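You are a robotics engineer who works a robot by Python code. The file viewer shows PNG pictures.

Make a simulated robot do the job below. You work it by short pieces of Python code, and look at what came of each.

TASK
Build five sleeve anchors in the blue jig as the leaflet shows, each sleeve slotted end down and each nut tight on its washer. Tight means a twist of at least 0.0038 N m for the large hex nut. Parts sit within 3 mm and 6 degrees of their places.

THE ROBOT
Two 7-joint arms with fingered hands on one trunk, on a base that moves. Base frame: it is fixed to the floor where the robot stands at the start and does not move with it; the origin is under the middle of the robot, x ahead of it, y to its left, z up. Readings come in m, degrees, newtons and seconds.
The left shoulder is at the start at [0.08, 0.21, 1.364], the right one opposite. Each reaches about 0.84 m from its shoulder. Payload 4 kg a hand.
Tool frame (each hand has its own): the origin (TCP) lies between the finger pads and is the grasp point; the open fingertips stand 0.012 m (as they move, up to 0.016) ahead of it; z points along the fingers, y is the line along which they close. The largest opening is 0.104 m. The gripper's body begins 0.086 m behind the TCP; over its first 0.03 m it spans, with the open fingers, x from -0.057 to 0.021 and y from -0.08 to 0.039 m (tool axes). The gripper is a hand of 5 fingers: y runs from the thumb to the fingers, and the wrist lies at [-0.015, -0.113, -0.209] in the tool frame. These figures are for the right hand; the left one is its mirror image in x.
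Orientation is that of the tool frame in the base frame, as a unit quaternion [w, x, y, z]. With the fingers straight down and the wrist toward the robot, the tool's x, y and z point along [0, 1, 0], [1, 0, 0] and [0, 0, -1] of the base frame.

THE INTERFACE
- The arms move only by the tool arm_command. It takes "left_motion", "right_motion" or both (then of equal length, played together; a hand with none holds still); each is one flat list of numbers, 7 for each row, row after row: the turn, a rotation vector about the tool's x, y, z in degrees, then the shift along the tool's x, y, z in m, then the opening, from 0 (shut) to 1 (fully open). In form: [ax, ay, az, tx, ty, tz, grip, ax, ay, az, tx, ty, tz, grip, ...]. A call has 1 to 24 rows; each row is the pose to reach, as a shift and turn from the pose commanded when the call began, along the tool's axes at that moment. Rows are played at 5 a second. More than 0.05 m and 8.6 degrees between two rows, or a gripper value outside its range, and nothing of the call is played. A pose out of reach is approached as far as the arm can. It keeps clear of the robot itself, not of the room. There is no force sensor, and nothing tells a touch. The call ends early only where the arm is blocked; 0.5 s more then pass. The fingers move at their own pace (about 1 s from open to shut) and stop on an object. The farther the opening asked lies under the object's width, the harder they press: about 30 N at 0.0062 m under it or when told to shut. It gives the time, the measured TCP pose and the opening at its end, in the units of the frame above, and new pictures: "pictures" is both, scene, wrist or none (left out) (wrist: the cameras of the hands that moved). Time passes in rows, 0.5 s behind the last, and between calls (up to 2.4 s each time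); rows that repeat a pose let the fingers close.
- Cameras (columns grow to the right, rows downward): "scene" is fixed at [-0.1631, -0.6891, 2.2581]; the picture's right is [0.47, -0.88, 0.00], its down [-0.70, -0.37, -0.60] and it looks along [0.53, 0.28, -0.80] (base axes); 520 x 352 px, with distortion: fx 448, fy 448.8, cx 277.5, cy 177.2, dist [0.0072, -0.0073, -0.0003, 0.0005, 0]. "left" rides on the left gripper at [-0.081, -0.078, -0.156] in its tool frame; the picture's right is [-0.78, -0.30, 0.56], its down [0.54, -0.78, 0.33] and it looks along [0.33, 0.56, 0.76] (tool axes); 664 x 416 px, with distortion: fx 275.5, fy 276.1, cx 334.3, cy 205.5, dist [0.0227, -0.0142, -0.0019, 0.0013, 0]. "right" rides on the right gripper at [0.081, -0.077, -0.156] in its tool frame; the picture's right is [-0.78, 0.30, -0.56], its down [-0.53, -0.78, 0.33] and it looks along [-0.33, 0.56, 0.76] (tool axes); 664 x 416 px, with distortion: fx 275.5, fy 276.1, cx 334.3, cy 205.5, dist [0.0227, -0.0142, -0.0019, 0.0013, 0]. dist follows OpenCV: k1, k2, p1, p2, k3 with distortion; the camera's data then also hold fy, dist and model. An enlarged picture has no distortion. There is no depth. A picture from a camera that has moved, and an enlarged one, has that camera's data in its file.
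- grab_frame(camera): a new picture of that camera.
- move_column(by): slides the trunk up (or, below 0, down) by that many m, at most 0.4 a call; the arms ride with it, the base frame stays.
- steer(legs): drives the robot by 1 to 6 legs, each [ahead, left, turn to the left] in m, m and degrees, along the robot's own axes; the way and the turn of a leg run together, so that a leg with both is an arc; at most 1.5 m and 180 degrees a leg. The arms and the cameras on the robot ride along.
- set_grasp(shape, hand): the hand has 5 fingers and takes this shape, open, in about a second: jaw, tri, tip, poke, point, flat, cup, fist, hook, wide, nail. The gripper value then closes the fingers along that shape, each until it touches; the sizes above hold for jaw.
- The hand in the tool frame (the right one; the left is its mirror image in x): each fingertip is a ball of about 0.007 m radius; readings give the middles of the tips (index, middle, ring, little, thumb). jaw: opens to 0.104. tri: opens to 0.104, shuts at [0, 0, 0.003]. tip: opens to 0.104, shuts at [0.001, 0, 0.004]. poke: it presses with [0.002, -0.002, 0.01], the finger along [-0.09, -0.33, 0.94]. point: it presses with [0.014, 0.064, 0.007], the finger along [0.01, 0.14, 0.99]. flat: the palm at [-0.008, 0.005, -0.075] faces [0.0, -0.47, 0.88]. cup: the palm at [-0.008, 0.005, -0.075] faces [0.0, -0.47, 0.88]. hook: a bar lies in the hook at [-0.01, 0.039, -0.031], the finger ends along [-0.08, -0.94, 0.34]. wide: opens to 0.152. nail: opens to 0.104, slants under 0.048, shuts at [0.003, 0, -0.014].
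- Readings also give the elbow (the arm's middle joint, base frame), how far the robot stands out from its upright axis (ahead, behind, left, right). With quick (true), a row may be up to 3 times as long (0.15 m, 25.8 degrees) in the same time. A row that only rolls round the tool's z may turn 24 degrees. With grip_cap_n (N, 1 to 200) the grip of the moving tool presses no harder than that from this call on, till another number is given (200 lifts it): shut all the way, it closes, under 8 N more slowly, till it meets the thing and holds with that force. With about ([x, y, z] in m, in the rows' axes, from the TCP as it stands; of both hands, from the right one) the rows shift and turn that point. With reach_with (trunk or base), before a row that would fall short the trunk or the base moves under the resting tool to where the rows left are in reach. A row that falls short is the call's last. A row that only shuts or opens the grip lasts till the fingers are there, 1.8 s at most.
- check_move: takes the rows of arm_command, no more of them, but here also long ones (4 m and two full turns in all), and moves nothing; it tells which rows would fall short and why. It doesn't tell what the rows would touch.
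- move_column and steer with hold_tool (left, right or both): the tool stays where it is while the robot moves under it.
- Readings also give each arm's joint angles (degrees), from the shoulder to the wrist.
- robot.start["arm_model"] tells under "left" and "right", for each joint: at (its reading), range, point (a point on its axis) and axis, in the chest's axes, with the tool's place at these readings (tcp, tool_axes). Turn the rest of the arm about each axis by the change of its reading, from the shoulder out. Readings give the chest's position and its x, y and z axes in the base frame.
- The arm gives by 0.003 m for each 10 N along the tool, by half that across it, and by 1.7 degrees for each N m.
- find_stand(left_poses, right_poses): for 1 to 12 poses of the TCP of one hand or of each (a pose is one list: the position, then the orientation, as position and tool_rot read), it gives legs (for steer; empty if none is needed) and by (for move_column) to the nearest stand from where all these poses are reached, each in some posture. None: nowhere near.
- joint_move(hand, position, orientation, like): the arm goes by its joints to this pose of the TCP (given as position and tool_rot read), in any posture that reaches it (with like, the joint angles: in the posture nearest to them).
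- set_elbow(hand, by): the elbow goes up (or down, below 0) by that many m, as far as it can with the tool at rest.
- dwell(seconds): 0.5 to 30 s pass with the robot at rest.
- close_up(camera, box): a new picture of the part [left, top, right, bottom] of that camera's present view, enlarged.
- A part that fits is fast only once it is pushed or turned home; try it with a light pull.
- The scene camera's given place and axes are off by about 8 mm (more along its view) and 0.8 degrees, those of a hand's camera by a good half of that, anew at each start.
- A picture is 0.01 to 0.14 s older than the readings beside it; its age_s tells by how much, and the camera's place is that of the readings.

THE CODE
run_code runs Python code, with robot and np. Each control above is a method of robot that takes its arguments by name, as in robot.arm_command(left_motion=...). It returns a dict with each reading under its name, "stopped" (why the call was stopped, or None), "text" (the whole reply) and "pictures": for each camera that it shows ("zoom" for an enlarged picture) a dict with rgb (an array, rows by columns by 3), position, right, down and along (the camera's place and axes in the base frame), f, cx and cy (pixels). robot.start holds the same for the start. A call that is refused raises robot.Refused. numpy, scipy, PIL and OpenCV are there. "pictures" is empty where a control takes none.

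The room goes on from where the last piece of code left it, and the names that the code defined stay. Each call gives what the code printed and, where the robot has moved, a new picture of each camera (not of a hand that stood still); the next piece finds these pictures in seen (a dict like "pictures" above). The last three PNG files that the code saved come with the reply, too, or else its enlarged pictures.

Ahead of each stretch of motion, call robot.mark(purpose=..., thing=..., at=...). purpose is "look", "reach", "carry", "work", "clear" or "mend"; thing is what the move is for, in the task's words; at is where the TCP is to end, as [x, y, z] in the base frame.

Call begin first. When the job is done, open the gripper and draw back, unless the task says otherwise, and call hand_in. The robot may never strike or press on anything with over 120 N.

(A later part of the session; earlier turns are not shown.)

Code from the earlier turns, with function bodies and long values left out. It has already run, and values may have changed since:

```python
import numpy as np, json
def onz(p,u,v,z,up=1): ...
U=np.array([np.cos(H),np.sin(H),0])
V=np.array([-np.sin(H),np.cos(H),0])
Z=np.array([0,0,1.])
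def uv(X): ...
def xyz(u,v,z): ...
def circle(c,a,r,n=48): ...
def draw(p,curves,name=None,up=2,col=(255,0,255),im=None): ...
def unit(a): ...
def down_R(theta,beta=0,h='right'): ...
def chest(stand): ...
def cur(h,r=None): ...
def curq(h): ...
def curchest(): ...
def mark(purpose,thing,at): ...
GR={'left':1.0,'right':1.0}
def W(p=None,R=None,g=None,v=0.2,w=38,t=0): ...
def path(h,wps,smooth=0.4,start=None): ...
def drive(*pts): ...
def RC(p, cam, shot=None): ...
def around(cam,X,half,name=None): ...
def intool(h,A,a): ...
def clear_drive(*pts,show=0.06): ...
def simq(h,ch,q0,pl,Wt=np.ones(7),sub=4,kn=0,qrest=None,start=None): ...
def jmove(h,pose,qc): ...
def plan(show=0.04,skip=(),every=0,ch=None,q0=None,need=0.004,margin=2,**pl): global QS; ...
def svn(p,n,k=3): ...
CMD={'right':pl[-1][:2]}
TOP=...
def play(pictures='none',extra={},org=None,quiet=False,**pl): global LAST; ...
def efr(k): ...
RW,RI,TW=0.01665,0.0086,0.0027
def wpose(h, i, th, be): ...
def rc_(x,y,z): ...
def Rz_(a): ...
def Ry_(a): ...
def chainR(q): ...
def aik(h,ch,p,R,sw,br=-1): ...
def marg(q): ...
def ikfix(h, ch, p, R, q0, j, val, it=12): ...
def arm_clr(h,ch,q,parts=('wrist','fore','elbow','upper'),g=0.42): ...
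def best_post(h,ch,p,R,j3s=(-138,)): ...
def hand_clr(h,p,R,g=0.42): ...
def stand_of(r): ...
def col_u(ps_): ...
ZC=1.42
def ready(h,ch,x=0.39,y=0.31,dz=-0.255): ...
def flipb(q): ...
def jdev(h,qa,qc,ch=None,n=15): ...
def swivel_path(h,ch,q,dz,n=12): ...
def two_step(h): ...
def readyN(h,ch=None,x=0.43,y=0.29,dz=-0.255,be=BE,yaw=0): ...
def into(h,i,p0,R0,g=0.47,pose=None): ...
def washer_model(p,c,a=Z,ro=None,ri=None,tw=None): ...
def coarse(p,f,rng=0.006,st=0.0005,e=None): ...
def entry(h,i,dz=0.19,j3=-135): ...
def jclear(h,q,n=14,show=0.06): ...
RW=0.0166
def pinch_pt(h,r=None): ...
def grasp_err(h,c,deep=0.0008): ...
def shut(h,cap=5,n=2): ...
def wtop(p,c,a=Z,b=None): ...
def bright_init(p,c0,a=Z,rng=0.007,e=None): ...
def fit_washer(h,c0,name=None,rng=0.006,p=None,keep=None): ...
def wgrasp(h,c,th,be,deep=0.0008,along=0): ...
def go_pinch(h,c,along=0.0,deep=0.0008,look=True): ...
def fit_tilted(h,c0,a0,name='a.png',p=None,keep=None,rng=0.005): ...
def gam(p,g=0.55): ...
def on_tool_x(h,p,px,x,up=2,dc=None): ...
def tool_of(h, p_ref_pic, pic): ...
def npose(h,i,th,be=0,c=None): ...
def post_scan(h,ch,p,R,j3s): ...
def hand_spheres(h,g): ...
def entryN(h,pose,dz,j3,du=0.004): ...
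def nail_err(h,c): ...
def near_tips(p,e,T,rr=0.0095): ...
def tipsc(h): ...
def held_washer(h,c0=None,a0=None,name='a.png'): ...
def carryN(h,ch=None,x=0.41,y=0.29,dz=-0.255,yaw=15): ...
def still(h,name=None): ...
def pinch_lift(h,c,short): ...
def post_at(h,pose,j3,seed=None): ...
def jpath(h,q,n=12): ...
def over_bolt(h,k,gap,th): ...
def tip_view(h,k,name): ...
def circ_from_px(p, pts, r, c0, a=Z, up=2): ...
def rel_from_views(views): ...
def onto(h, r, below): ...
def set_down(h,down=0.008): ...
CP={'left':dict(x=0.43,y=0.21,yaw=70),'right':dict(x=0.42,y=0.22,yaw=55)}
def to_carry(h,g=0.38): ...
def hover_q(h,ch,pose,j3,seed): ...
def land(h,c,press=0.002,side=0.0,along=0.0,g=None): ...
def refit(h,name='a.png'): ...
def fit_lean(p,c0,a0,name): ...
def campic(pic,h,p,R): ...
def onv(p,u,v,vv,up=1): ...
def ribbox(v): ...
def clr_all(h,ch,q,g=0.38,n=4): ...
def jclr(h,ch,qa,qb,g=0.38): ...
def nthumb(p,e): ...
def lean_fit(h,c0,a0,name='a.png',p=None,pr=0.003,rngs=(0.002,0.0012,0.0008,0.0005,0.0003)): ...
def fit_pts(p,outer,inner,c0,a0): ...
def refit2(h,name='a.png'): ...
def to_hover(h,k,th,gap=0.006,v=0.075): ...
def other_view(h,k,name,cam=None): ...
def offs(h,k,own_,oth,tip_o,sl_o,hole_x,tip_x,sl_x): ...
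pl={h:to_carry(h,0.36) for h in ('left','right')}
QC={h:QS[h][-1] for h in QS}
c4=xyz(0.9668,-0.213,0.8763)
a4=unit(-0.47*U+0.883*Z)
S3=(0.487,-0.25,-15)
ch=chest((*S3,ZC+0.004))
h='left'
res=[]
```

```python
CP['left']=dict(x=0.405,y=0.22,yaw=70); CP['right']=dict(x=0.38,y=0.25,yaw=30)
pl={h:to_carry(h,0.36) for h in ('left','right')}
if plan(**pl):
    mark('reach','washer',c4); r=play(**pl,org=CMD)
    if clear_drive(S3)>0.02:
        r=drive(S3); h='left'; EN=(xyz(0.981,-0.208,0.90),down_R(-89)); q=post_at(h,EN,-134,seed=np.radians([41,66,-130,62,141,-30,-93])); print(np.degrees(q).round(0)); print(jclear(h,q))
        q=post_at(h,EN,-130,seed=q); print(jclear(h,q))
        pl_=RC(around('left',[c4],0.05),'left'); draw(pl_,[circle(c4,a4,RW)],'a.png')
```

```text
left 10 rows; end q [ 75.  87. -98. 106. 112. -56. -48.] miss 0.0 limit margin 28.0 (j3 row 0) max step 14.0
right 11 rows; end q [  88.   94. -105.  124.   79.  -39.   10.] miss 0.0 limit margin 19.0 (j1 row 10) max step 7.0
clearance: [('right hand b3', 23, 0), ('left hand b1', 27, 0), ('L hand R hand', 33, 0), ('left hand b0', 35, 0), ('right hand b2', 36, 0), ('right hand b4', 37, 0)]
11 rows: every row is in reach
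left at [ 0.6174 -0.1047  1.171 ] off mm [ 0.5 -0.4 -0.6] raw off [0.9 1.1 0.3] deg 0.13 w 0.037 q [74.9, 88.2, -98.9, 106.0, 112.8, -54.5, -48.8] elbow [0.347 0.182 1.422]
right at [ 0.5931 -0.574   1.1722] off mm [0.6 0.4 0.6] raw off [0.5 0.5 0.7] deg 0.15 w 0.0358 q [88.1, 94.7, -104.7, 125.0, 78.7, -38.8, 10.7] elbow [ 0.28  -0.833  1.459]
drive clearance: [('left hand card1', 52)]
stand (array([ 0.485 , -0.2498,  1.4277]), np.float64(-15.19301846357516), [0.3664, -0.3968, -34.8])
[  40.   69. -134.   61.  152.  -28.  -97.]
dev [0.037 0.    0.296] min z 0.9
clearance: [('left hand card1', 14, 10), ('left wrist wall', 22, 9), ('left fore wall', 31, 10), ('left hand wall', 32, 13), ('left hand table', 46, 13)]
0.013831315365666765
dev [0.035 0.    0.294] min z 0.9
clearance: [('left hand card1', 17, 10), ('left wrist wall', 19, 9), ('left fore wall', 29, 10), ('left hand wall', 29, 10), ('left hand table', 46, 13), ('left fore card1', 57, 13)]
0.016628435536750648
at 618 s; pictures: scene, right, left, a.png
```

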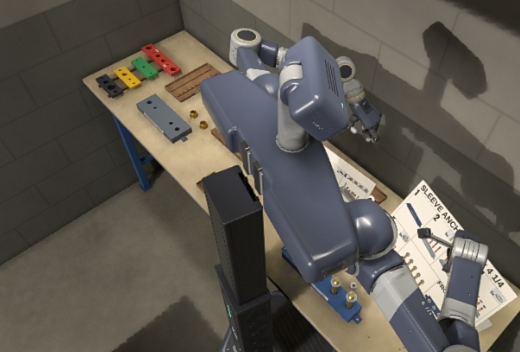

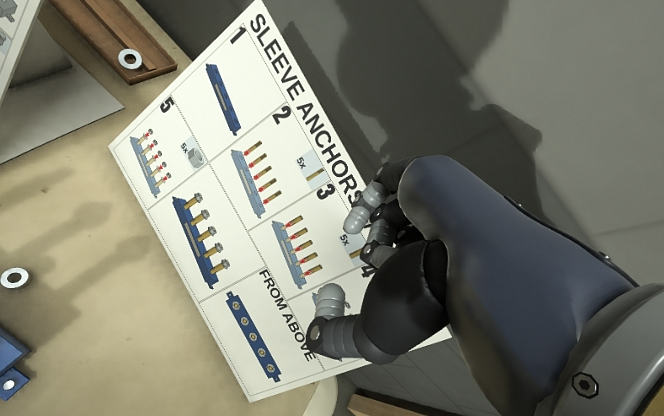

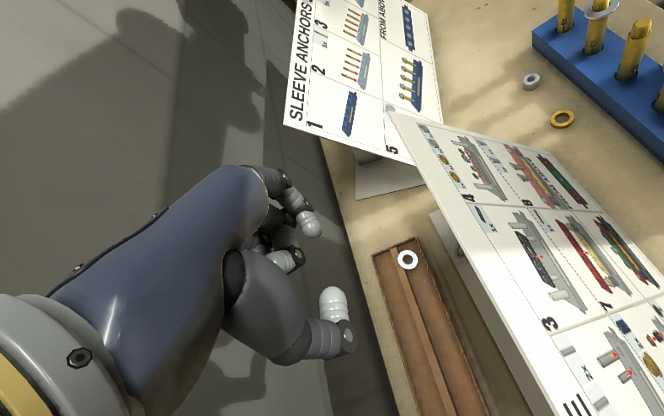

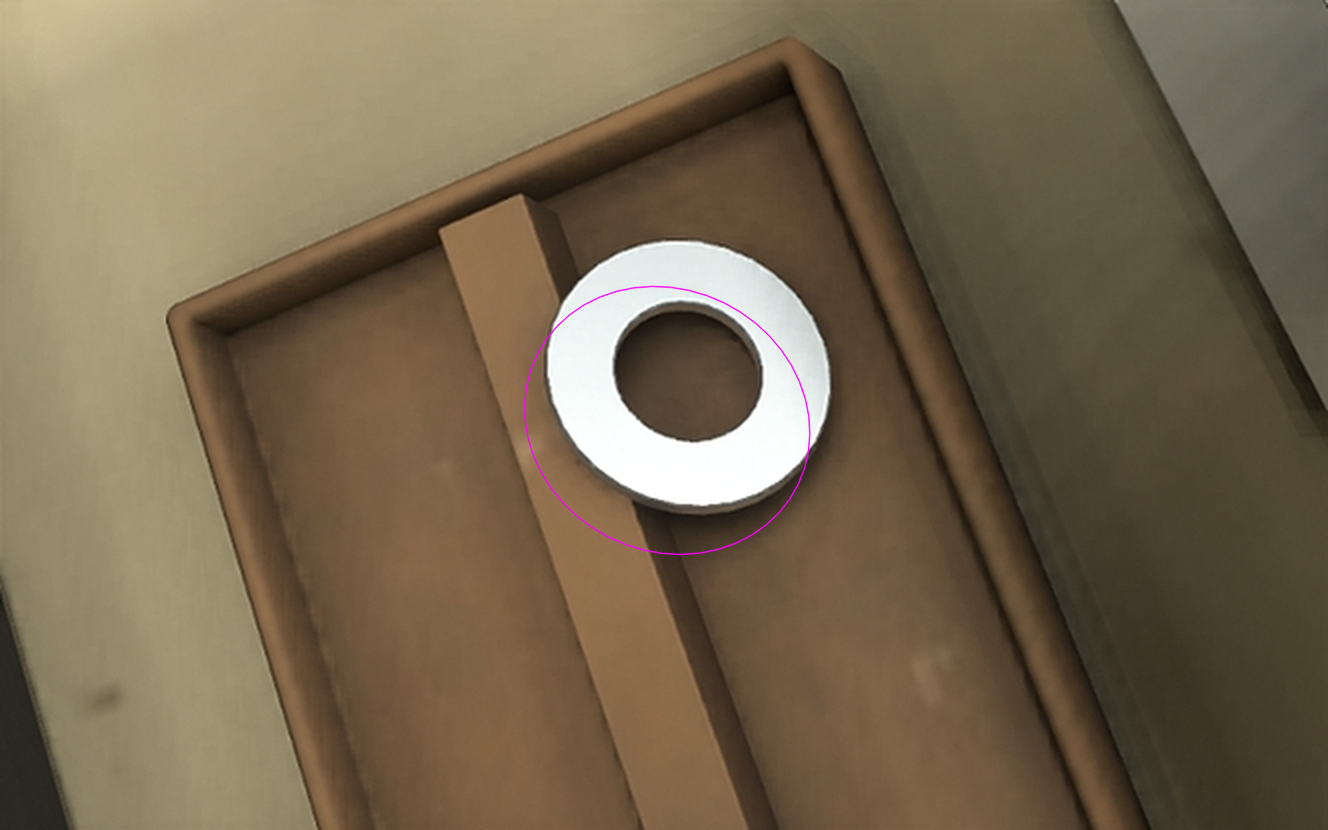

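```python
h='left'; EN=(xyz(0.981,-0.212,0.90),down_R(-89)); q=post_at(h,EN,-135,seed=q)
mark('reach','washer',EN[0]); r=jmove(h,EN,q); CMD[h]=EN
cw,aw,p_=fit_tilted(h,c4-0.003*V,a4,'b.png',rng=0.007); cw,aw=lean_fit(h,cw,aw,rngs=(0.0006,0.0004,0.0003)); print(clr_all(h,curchest(),curq(h)))
```

```text
left [ 0.9809 -0.2126  0.9013] [41.3, 66.8, -130.4, 61.5, 144.0, -28.6, -92.2] 620.2
washer [ 0.9644 -0.2174  0.8761] normal [-0.438  0.011  0.899] tilt 26.0 87
washer [ 0.9649 -0.2178  0.8748] [-0.454  0.032  0.89 ] 27.1 ['69/110'] floor 0.8648
0 from washer [ 14.6 -18.6  42.6]
4 from washer [12.8 34.6 43.1]
[(27, 'wrist', 'wall'), (34, 'hand', 'wall'), (36, 'fore', 'wall'), (39, 'hand', 'card1')]
at 620 s; pictures: scene, left, b.png, a.png
```

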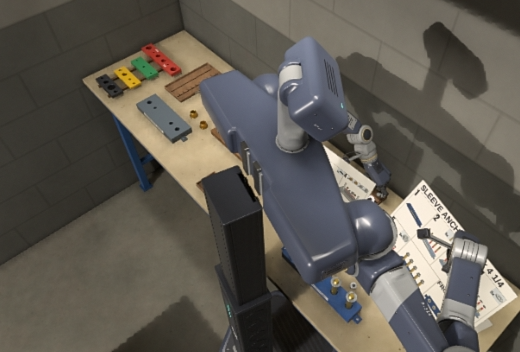

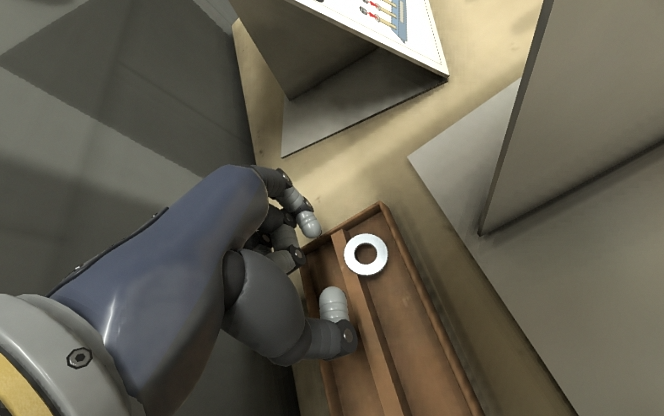

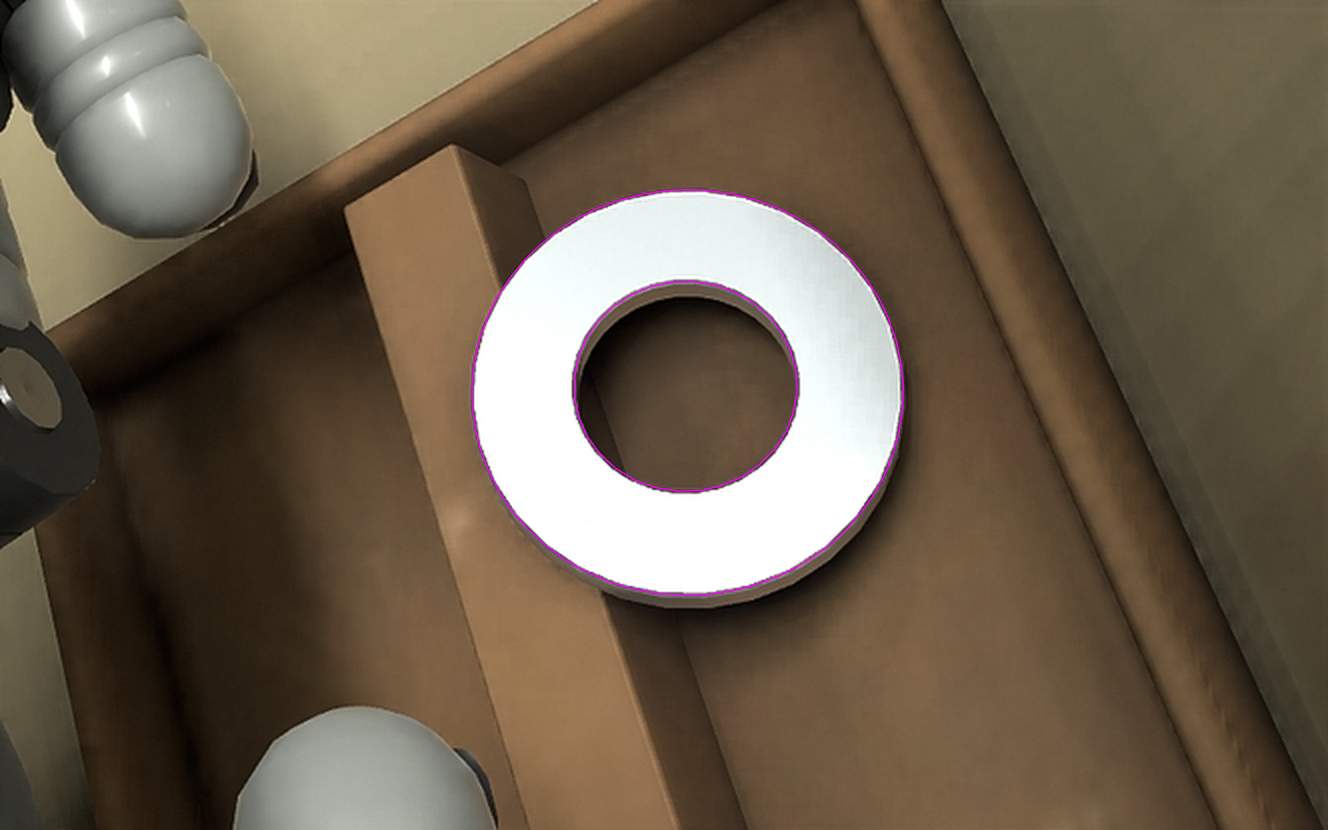

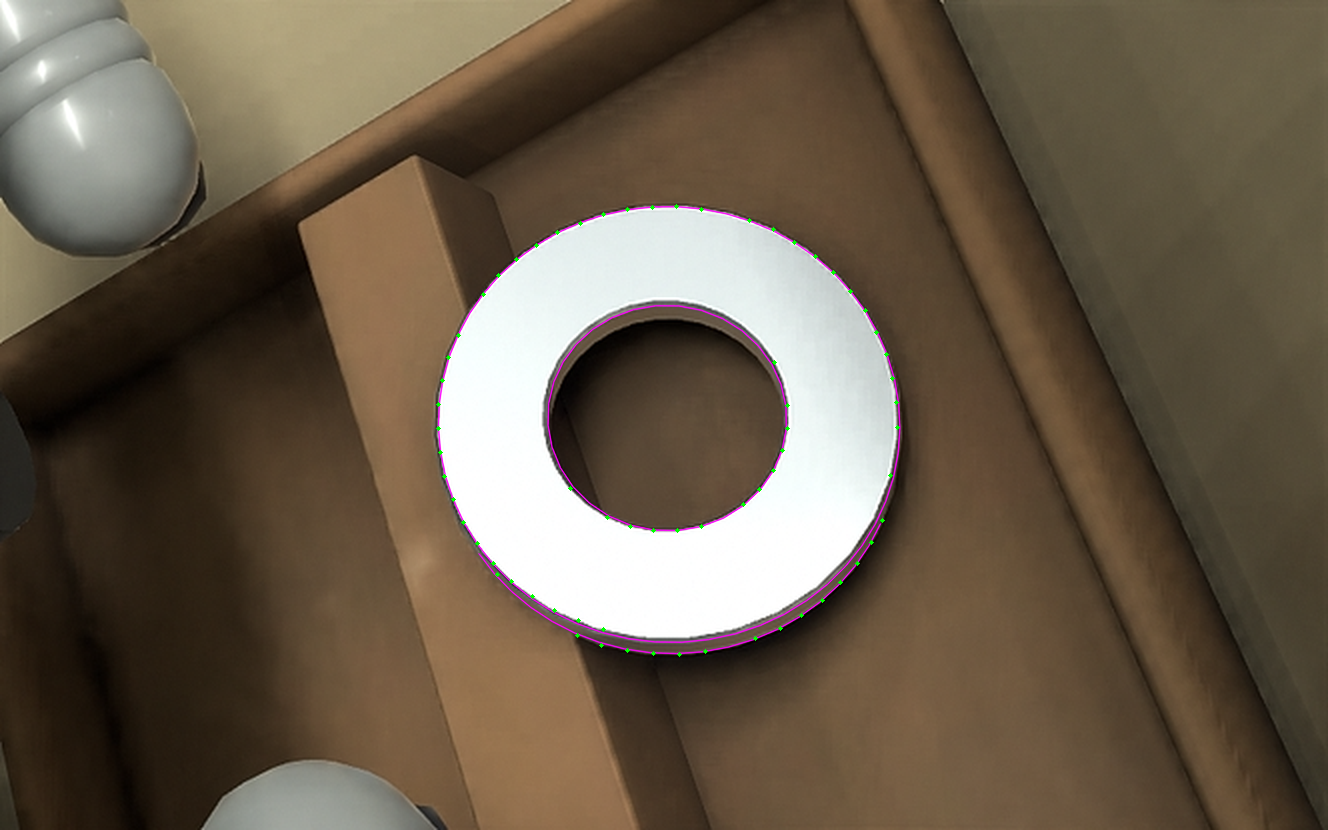

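```python
h='left'; p,R=CMD[h]; pc_,Rc_=cur(h); cw=xyz(0.9646,-0.2176,0.8755); aw=unit(-0.446*U+0.015*V+0.895*Z); MIDL=np.array([-0.0020,-0.0024,-0.0087])
R2=down_R(-91); D=R2@R.T
d=(cw-0.5*TW*aw)-(pc_+D@Rc_@MIDL); print((uv(d)*1000).round(1))
pl=path(h,[W(p+d*[1,1,0]+(d[2]+0.014)*Z,R2,v=0.05),W(p+d+0.005*Z,v=0.025)],start=(p,R,GR[h]),smooth=0.3)
if plan(**{h:pl},need=0.008,skip=('table',)):
    mark('reach','washer',pl[-1][0]); r=play(**{h:pl},org=CMD); print(r['left_fingertips'],clr_all(h,curchest(),curq(h)))
    cw,aw,p_=fit_tilted(h,cw,aw,'b.png',rng=0.003,keep=lambda p,e,n,k:~near_tips(p,e,tipsc(h))); print('mid in tool',(intool(h,cw-0.5*TW*aw,aw)[0]*1000).round(1))
    cw2,aw2=lean_fit(h,cw,aw,rngs=(0.0006,0.0004,0.0003)); print('mid in tool',(intool(h,cw2-0.5*TW*aw2,aw2)[0]*1000).round(1))
```

```text
[-13.8  -7.5 -35.7]
left 6 rows; end q [  39.   61. -129.   56.  143.  -29.  -96.] miss 0.0 limit margin 17.0 (j3 row 0) max step 1.0
clearance: [('left wrist wall', 26, 0), ('left hand wall', 34, 0), ('left fore wall', 35, 0), ('left fore card1', 36, 5)]
6 rows: every row is in reach
left at [ 0.9672 -0.2194  0.8691] off mm [-0.   0.1 -0.1] raw off [ 1.1 -0.2  1.2] deg 0.36 w 0.0369 q [42.3, 58.8, -123.9, 57.0, 131.7, -31.7, -90.4] elbow [0.84  0.063 1.279]
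[[-0.0015, 0.0262, -0.0143], [0.0091, -0.0043, -0.048], [0.0248, -0.0072, -0.0554], [0.0354, -0.0078, -0.0615], [-0.0023, -0.027, -0.0149]] [(29, 'fore', 'card1'), (36, 'wrist', 'wall'), (44, 'fore', 'wall'), (45, 'hand', 'card1')]
washer [ 0.9637 -0.2173  0.8742] normal [-0.439  0.009  0.899] tilt 26.0 81
mid in tool [-3.  -2.  -3.8]
washer [ 0.9638 -0.2172  0.8742] [-0.436  0.013  0.9  ] 25.8 ['61/110'] floor 0.8645
0 from washer [  1.3 -26.   10.9]
4 from washer [ 1.3 27.2 11.6]
mid in tool [-2.9 -2.2 -3.8]
at 623 s; pictures: scene, left, b.png, a.png
```

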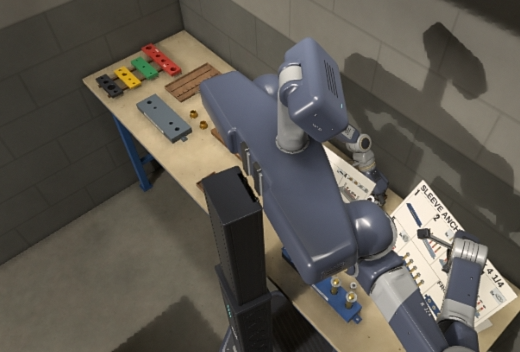

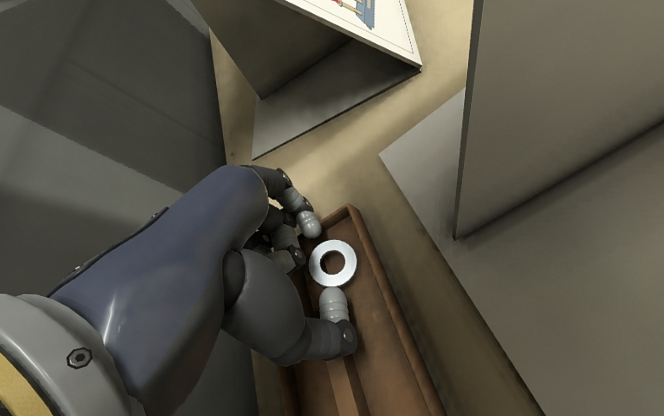

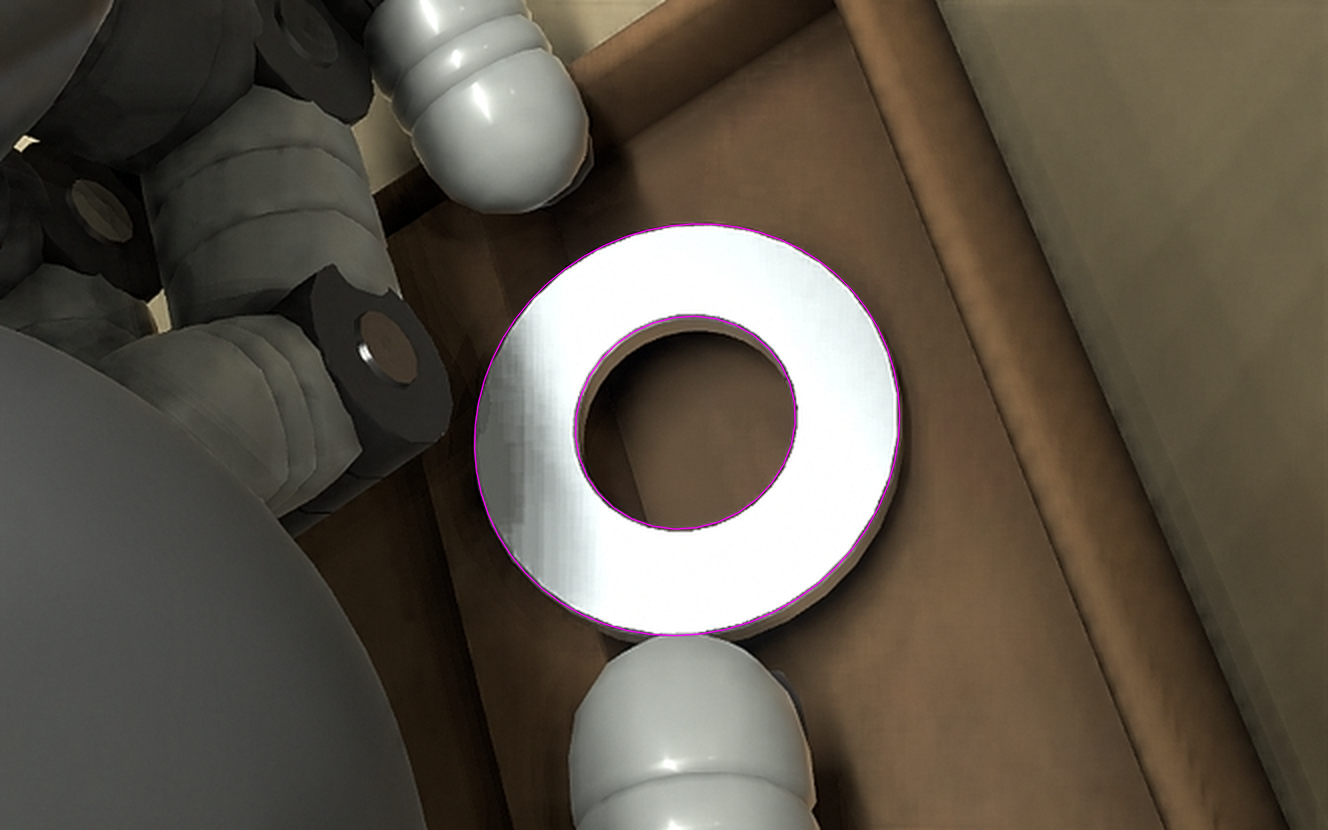

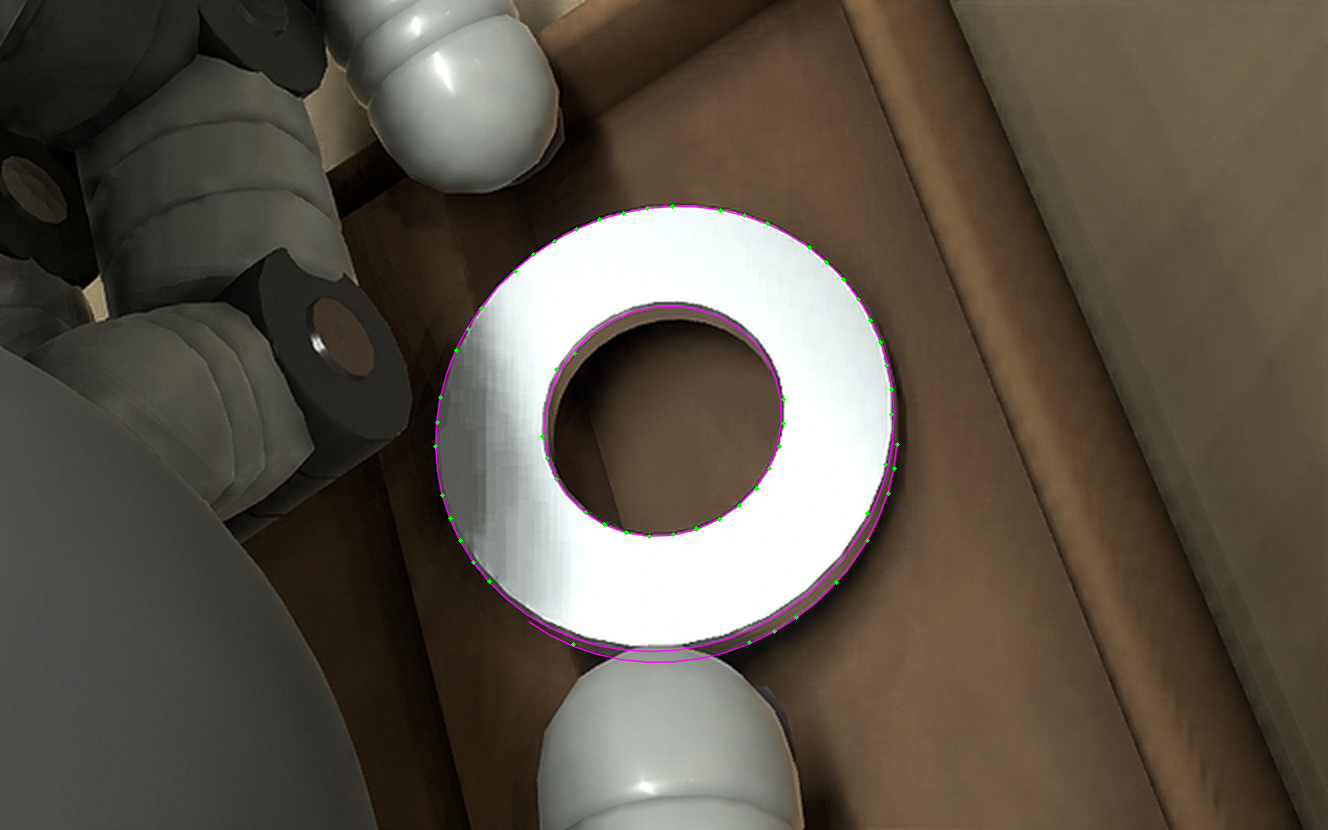

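```python
h='left'; p,R=CMD[h]; d=cur(h)[1]@(np.array([-0.003,-0.0021,-0.0038])-MIDL); print((uv(d)*1000).round(1))
pl=path(h,[W(p+d,v=0.012)],start=(p,R,GR[h]),smooth=0.2); pl+=[(pl[-1][0],R,GR[h])]+[(pl[-1][0],R,0.0)]*2
r=play(**{h:pl},org=CMD,extra=dict(grip_cap_n=5)); print(r['left_fingertips'],clr_all(h,curchest(),curq(h)))
cw,aw,p_=fit_tilted(h,cw,aw,'b.png',rng=0.003,keep=lambda p,e,n,k:~near_tips(p,e,tipsc(h))); print('mid in tool',(intool(h,cw-0.5*TW*aw,aw)[0]*1000).round(1))
```

```text
[-1.  -0.3 -4.9]
left at [ 0.9667 -0.219   0.8677] off mm [0.4 0.7 3.4] raw off [-0.2 -0.6  2.4] deg 0.24 w 0.0266 q [42.3, 58.1, -123.6, 56.4, 131.4, -31.7, -91.1] elbow [0.837 0.062 1.278]
[[-0.0033, 0.0198, -0.0144], [0.0095, -0.0033, -0.0543], [0.0245, -0.0079, -0.0616], [0.0361, -0.0078, -0.0663], [-0.0014, -0.0204, -0.0144]] [(24, 'fore', 'card1'), (38, 'wrist', 'wall'), (45, 'hand', 'rib1'), (46, 'fore', 'wall')]
washer [ 0.9601 -0.2178  0.8758] normal [-0.415 -0.121  0.902] tilt 25.6 67
mid in tool [-6.  -1.2 -6.8]
at 625 s; pictures: scene, left, b.png
```

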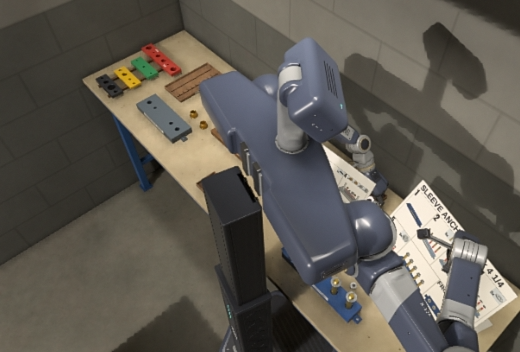

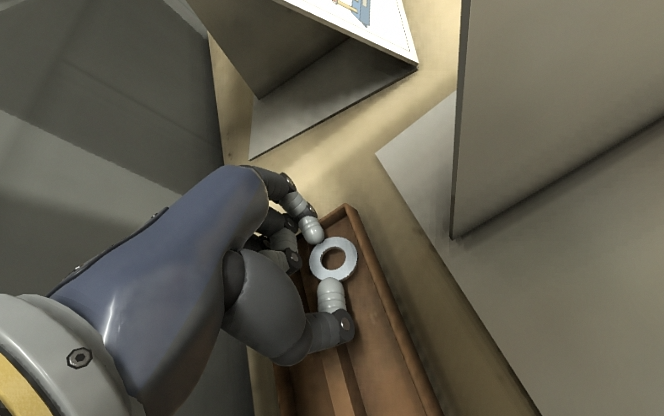

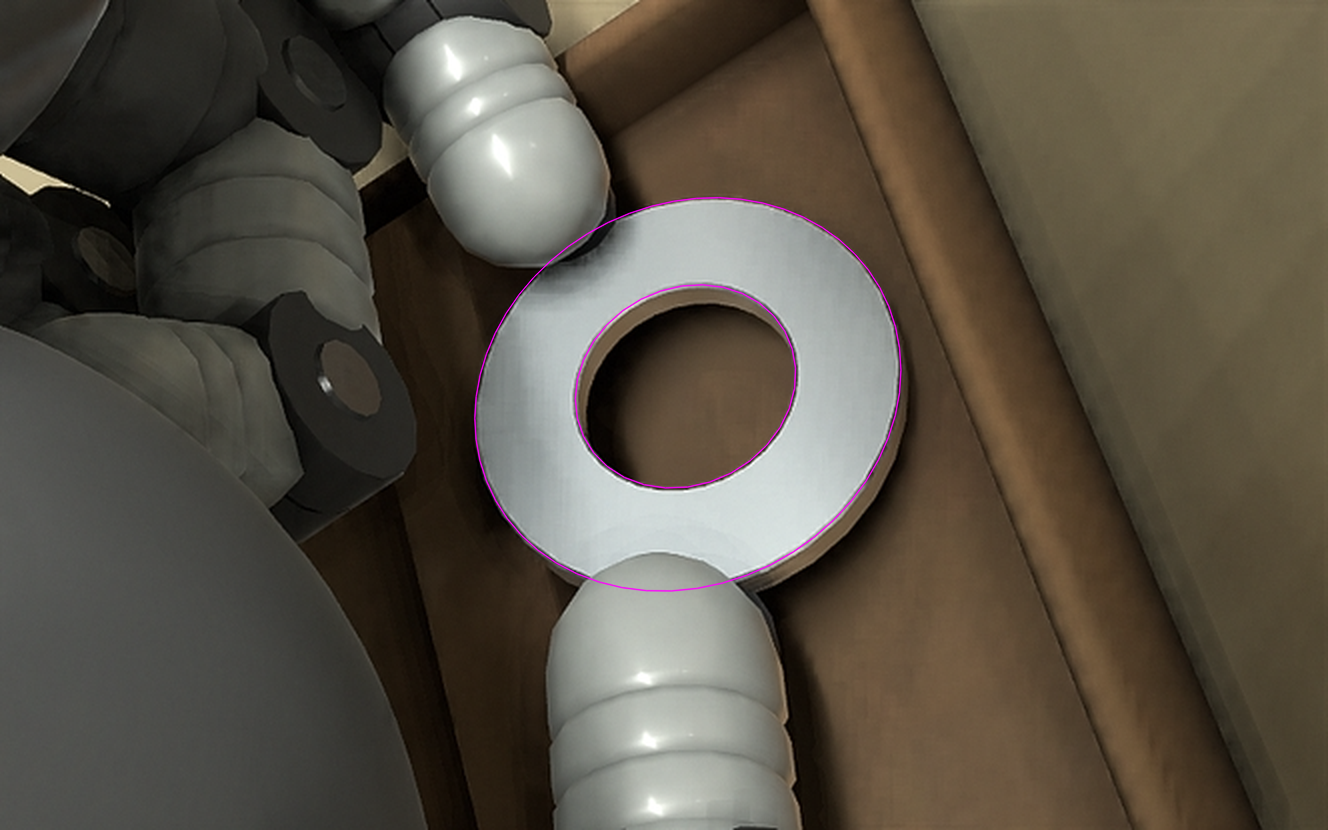

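```python
h='left'; p,R=CMD[h]; R2=wpose(h,0,-95,2)[1]; At=np.array([-0.006,-0.0012,-0.0068])
pz=RC(around(h,[cw],0.032),h)
print([uv(onz(pz,*px,0.8755,2)).round(4).tolist() for px in [(810,10),(960,400),(1130,825)]])
c_end=p+R@At+0.0025*Z-0.0048*U+0.014*V
pl=path(h,[W(p+0.002*Z-0.002*U,v=0.012),W(c_end-R2@At-0.003*Z,R2,v=0.02,w=8),W(c_end-R2@At-0.0065*Z,v=0.012),W(g=0.36,t=0.4)],start=(p,R,0.0),smooth=0.2)
pl=[(a,b,(g if g>0.3 else 0.0)) for a,b,g in pl]
if plan(**{h:pl},need=0.006,skip=('table',)):
    mark('mend','washer',pl[-1][0]); r=play(**{h:pl},org=CMD); print(r['left_fingertips'],clr_all(h,curchest(),curq(h)))
    c0=xyz(0.9555,-0.204,0.8675); svn(RC(around(h,[c0],0.032),h),'b.png',2)
    c,_=fit_washer(h,c0,'a.png',rng=0.005,keep=lambda p,e,n,k:~near_tips(p,e,tipsc(h))); nail_err(h,c)
```

```text
[[0.9359, -0.2409, 0.8755], [0.9374, -0.2063, 0.8755], [0.9383, -0.1755, 0.8755]]
left 10 rows; end q [  42.   57. -122.   52.  132.  -39.  -96.] miss 0.0 limit margin 23.0 (j3 row 1) max step 2.0
clearance: [('left fore card1', 24, 0), ('left wrist wall', 26, 8), ('left fore wall', 35, 8)]
10 rows: every row is in reach
left at [ 0.9609 -0.2055  0.8614] off mm [-0.2  0.7  1.3] raw off [-1.1  1.6 -0.9] deg 0.25 w 0.037 q [42.7, 56.7, -121.8, 52.6, 131.4, -38.5, -95.9] elbow [0.835 0.065 1.271]
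[[-0.0021, 0.0268, -0.0129], [0.0091, -0.0037, -0.0471], [0.0246, -0.0065, -0.0551], [0.0363, -0.0088, -0.0616], [-0.002, -0.0266, -0.0147]] [(23, 'fore', 'card1'), (28, 'wrist', 'wall'), (37, 'fore', 'wall'), (43, 'hand', 'wall')]
washer at [ 0.9531 -0.2068  0.8666] ['6/90'] edge 0.03 dist 0.1902
to go: side -6.1 along 4.9 up -5.9 mm
at 628 s; pictures: scene, left, b.png, a.png
```

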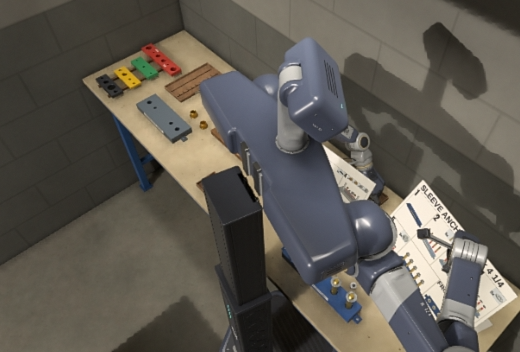

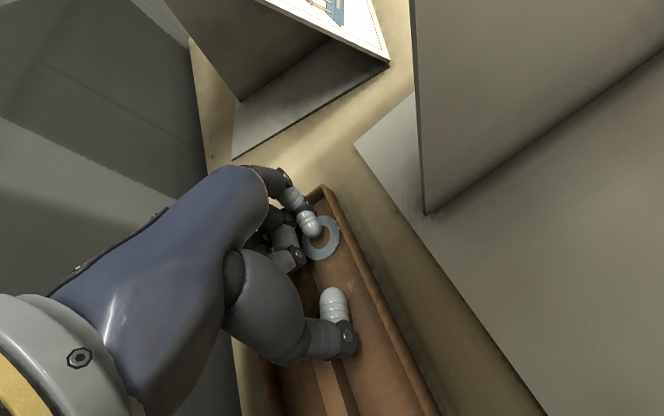

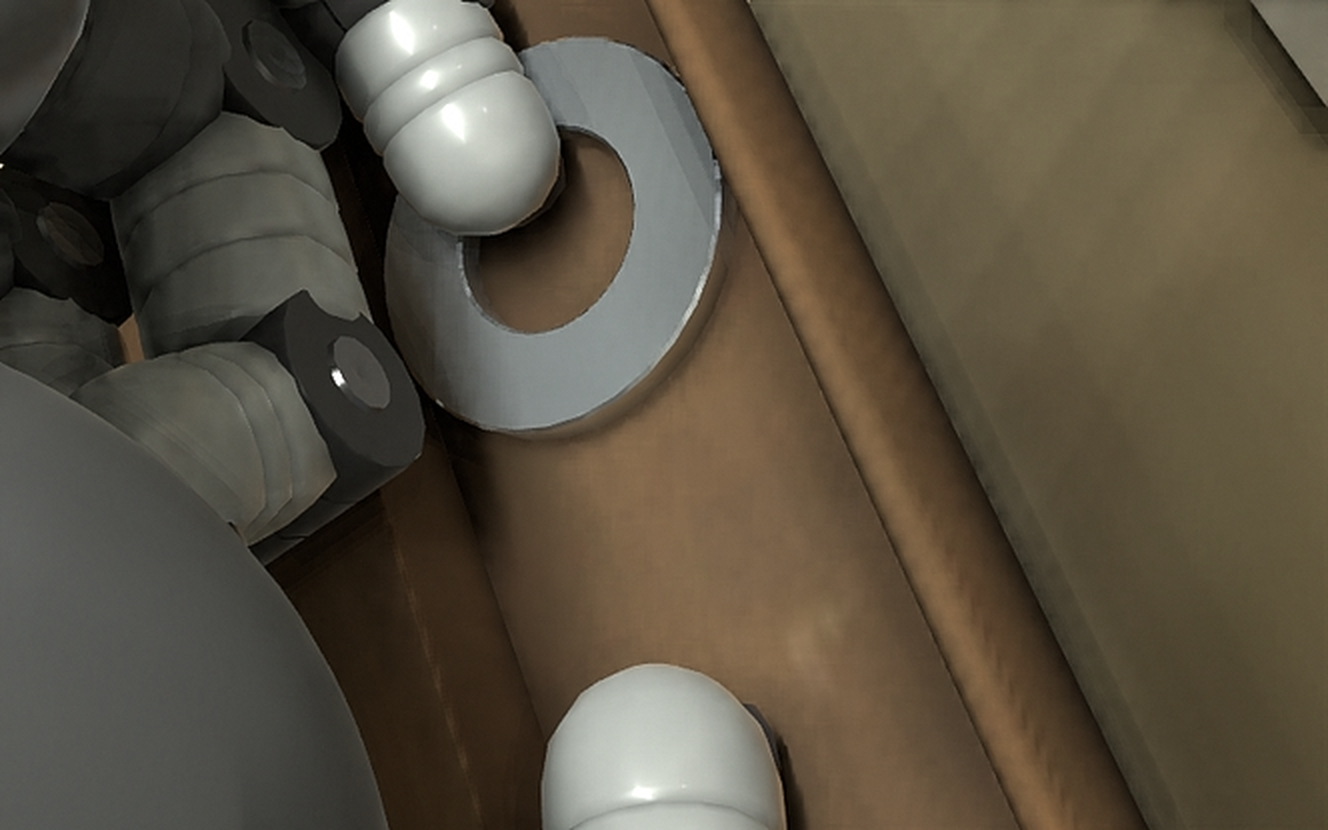

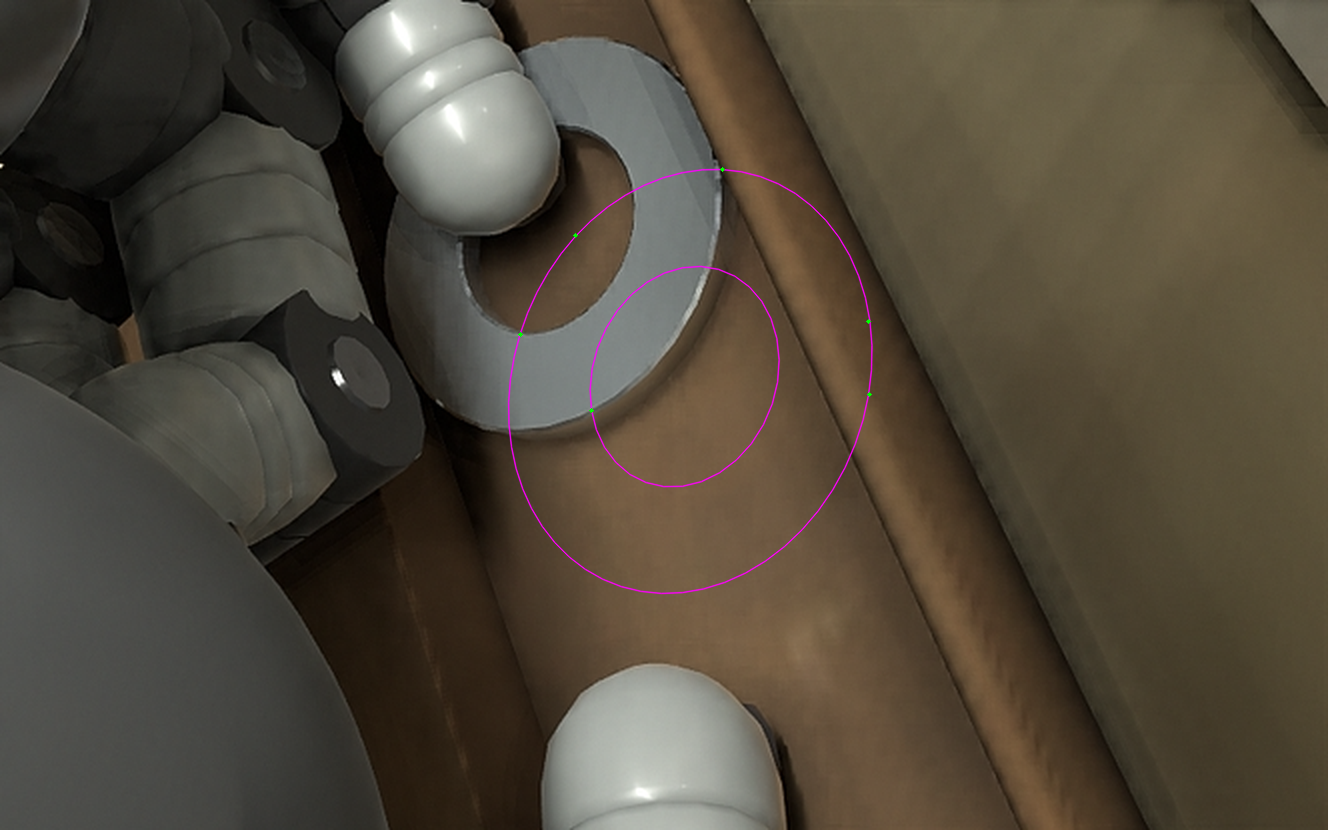

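```python
h='left'; pz=RC(around(h,[c0],0.032),h); c0=onz(pz,548,230,0.8675,2); print(uv(c0))
c,pz=fit_washer(h,c0,'a.png',rng=0.002,keep=lambda p,e,n,k:~near_tips(p,e,tipsc(h))); T=tipsc(h)
for j in (0,4): print(j,'from w4',(uv(T[j]-c)*1000).round(1))
```

```text
[ 0.9585 -0.2244  0.8675]
washer at [ 0.9583 -0.224   0.8683] ['54/90'] edge -0.04 dist 0.1988
0 from w4 [-1.4 -5.6  7.9]
4 from w4 [ 3.3 47.6  9.4]
at 628 s; pictures: a.png
```

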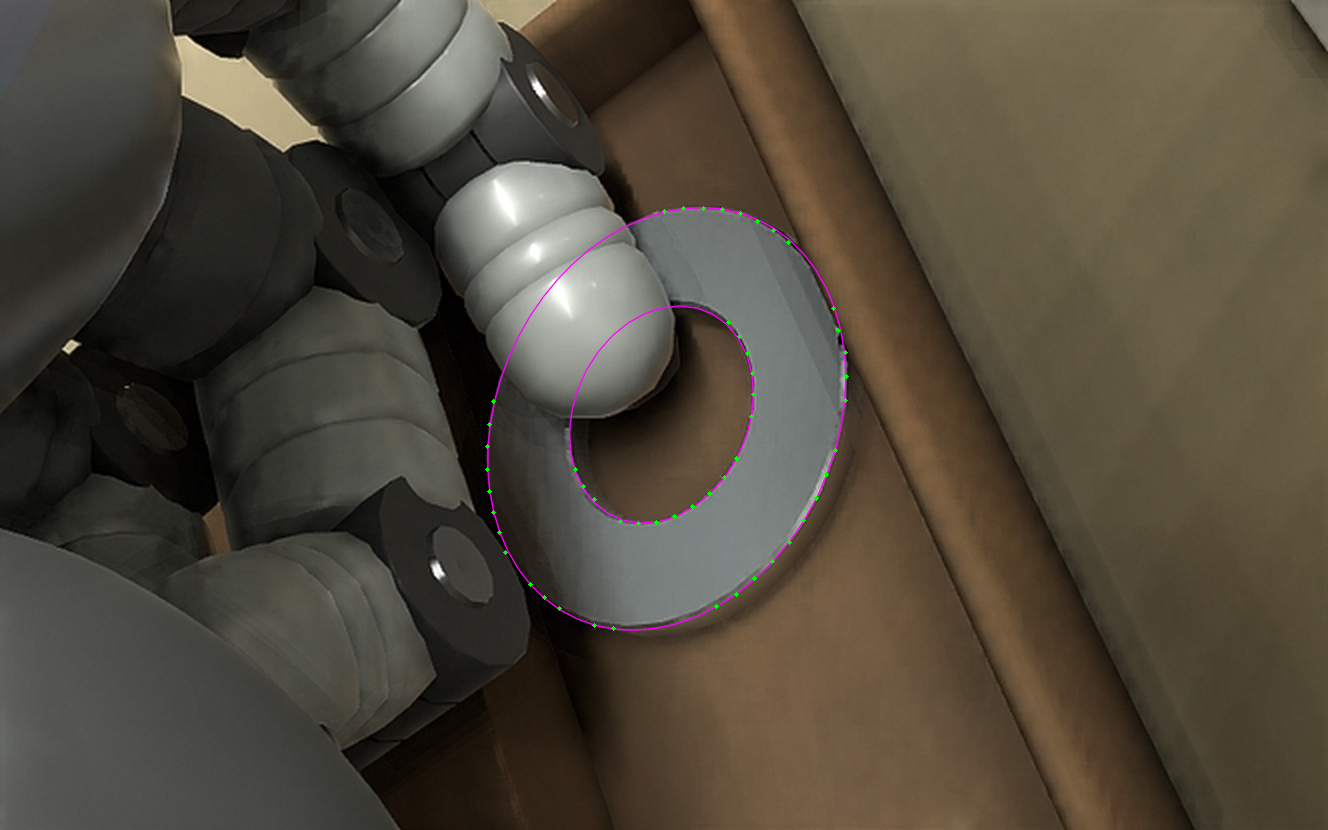

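```python
h='left'; p,R=CMD[h]; Ld=unit(V+0.035*U)
a=p+0.004*Ld-0.0005*U; b=a-0.0030*Z+0.0215*Ld
pl=path(h,[W(a,v=0.02),W(a-0.0030*Z,v=0.012),W(t=0.1),W(b,v=0.025),W(t=0.15),W(b-0.003*Ld,v=0.02),W(b-0.004*Ld+0.008*Z,v=0.025),W(b-0.0285*Ld+0.009*Z,v=0.04)],start=(p,R,GR[h]),smooth=0.2)
if plan(**{h:pl},need=0.006,skip=('table',)):
    mark('mend','washer',pl[-1][0]); r=play(**{h:pl},org=CMD); print(r['left_fingertips'],clr_all(h,curchest(),curq(h)))
    c0=c+0.017*Ld; svn(RC(around(h,[c0],0.032),h),'b.png',2)
    c,_=fit_washer(h,c0,'a.png',rng=0.005,keep=lambda p,e,n,k:~near_tips(p,e,tipsc(h))); nail_err(h,c)
```

```text
left 15 rows; end q [  42.   58. -122.   54.  131.  -38.  -94.] miss 0.0 limit margin 25.0 (j3 row 11) max step 1.0
clearance: [('left fore card1', 20, 7), ('left wrist wall', 25, 7), ('left fore wall', 34, 7)]
15 rows: every row is in reach
left at [ 0.9598 -0.209   0.8675] off mm [-0.7  0.2  1.3] raw off [-0.  -0.6  1.2] deg 0.2 w 0.0374 q [42.6, 57.6, -122.2, 54.1, 131.2, -37.9, -94.5] elbow [0.835 0.067 1.275]
[[-0.0019, 0.0259, -0.0137], [0.0091, -0.0037, -0.0471], [0.0246, -0.0065, -0.0551], [0.0363, -0.0088, -0.0616], [-0.002, -0.0266, -0.0147]] [(27, 'fore', 'card1'), (29, 'wrist', 'wall'), (38, 'fore', 'wall'), (44, 'hand', 'wall')]
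washer at [ 0.9584 -0.209   0.8685] ['70/90'] edge 0.18 dist 0.1954
to go: side 0.2 along 3.0 up -10.1 mm
at 631 s; pictures: scene, left, b.png, a.png
```

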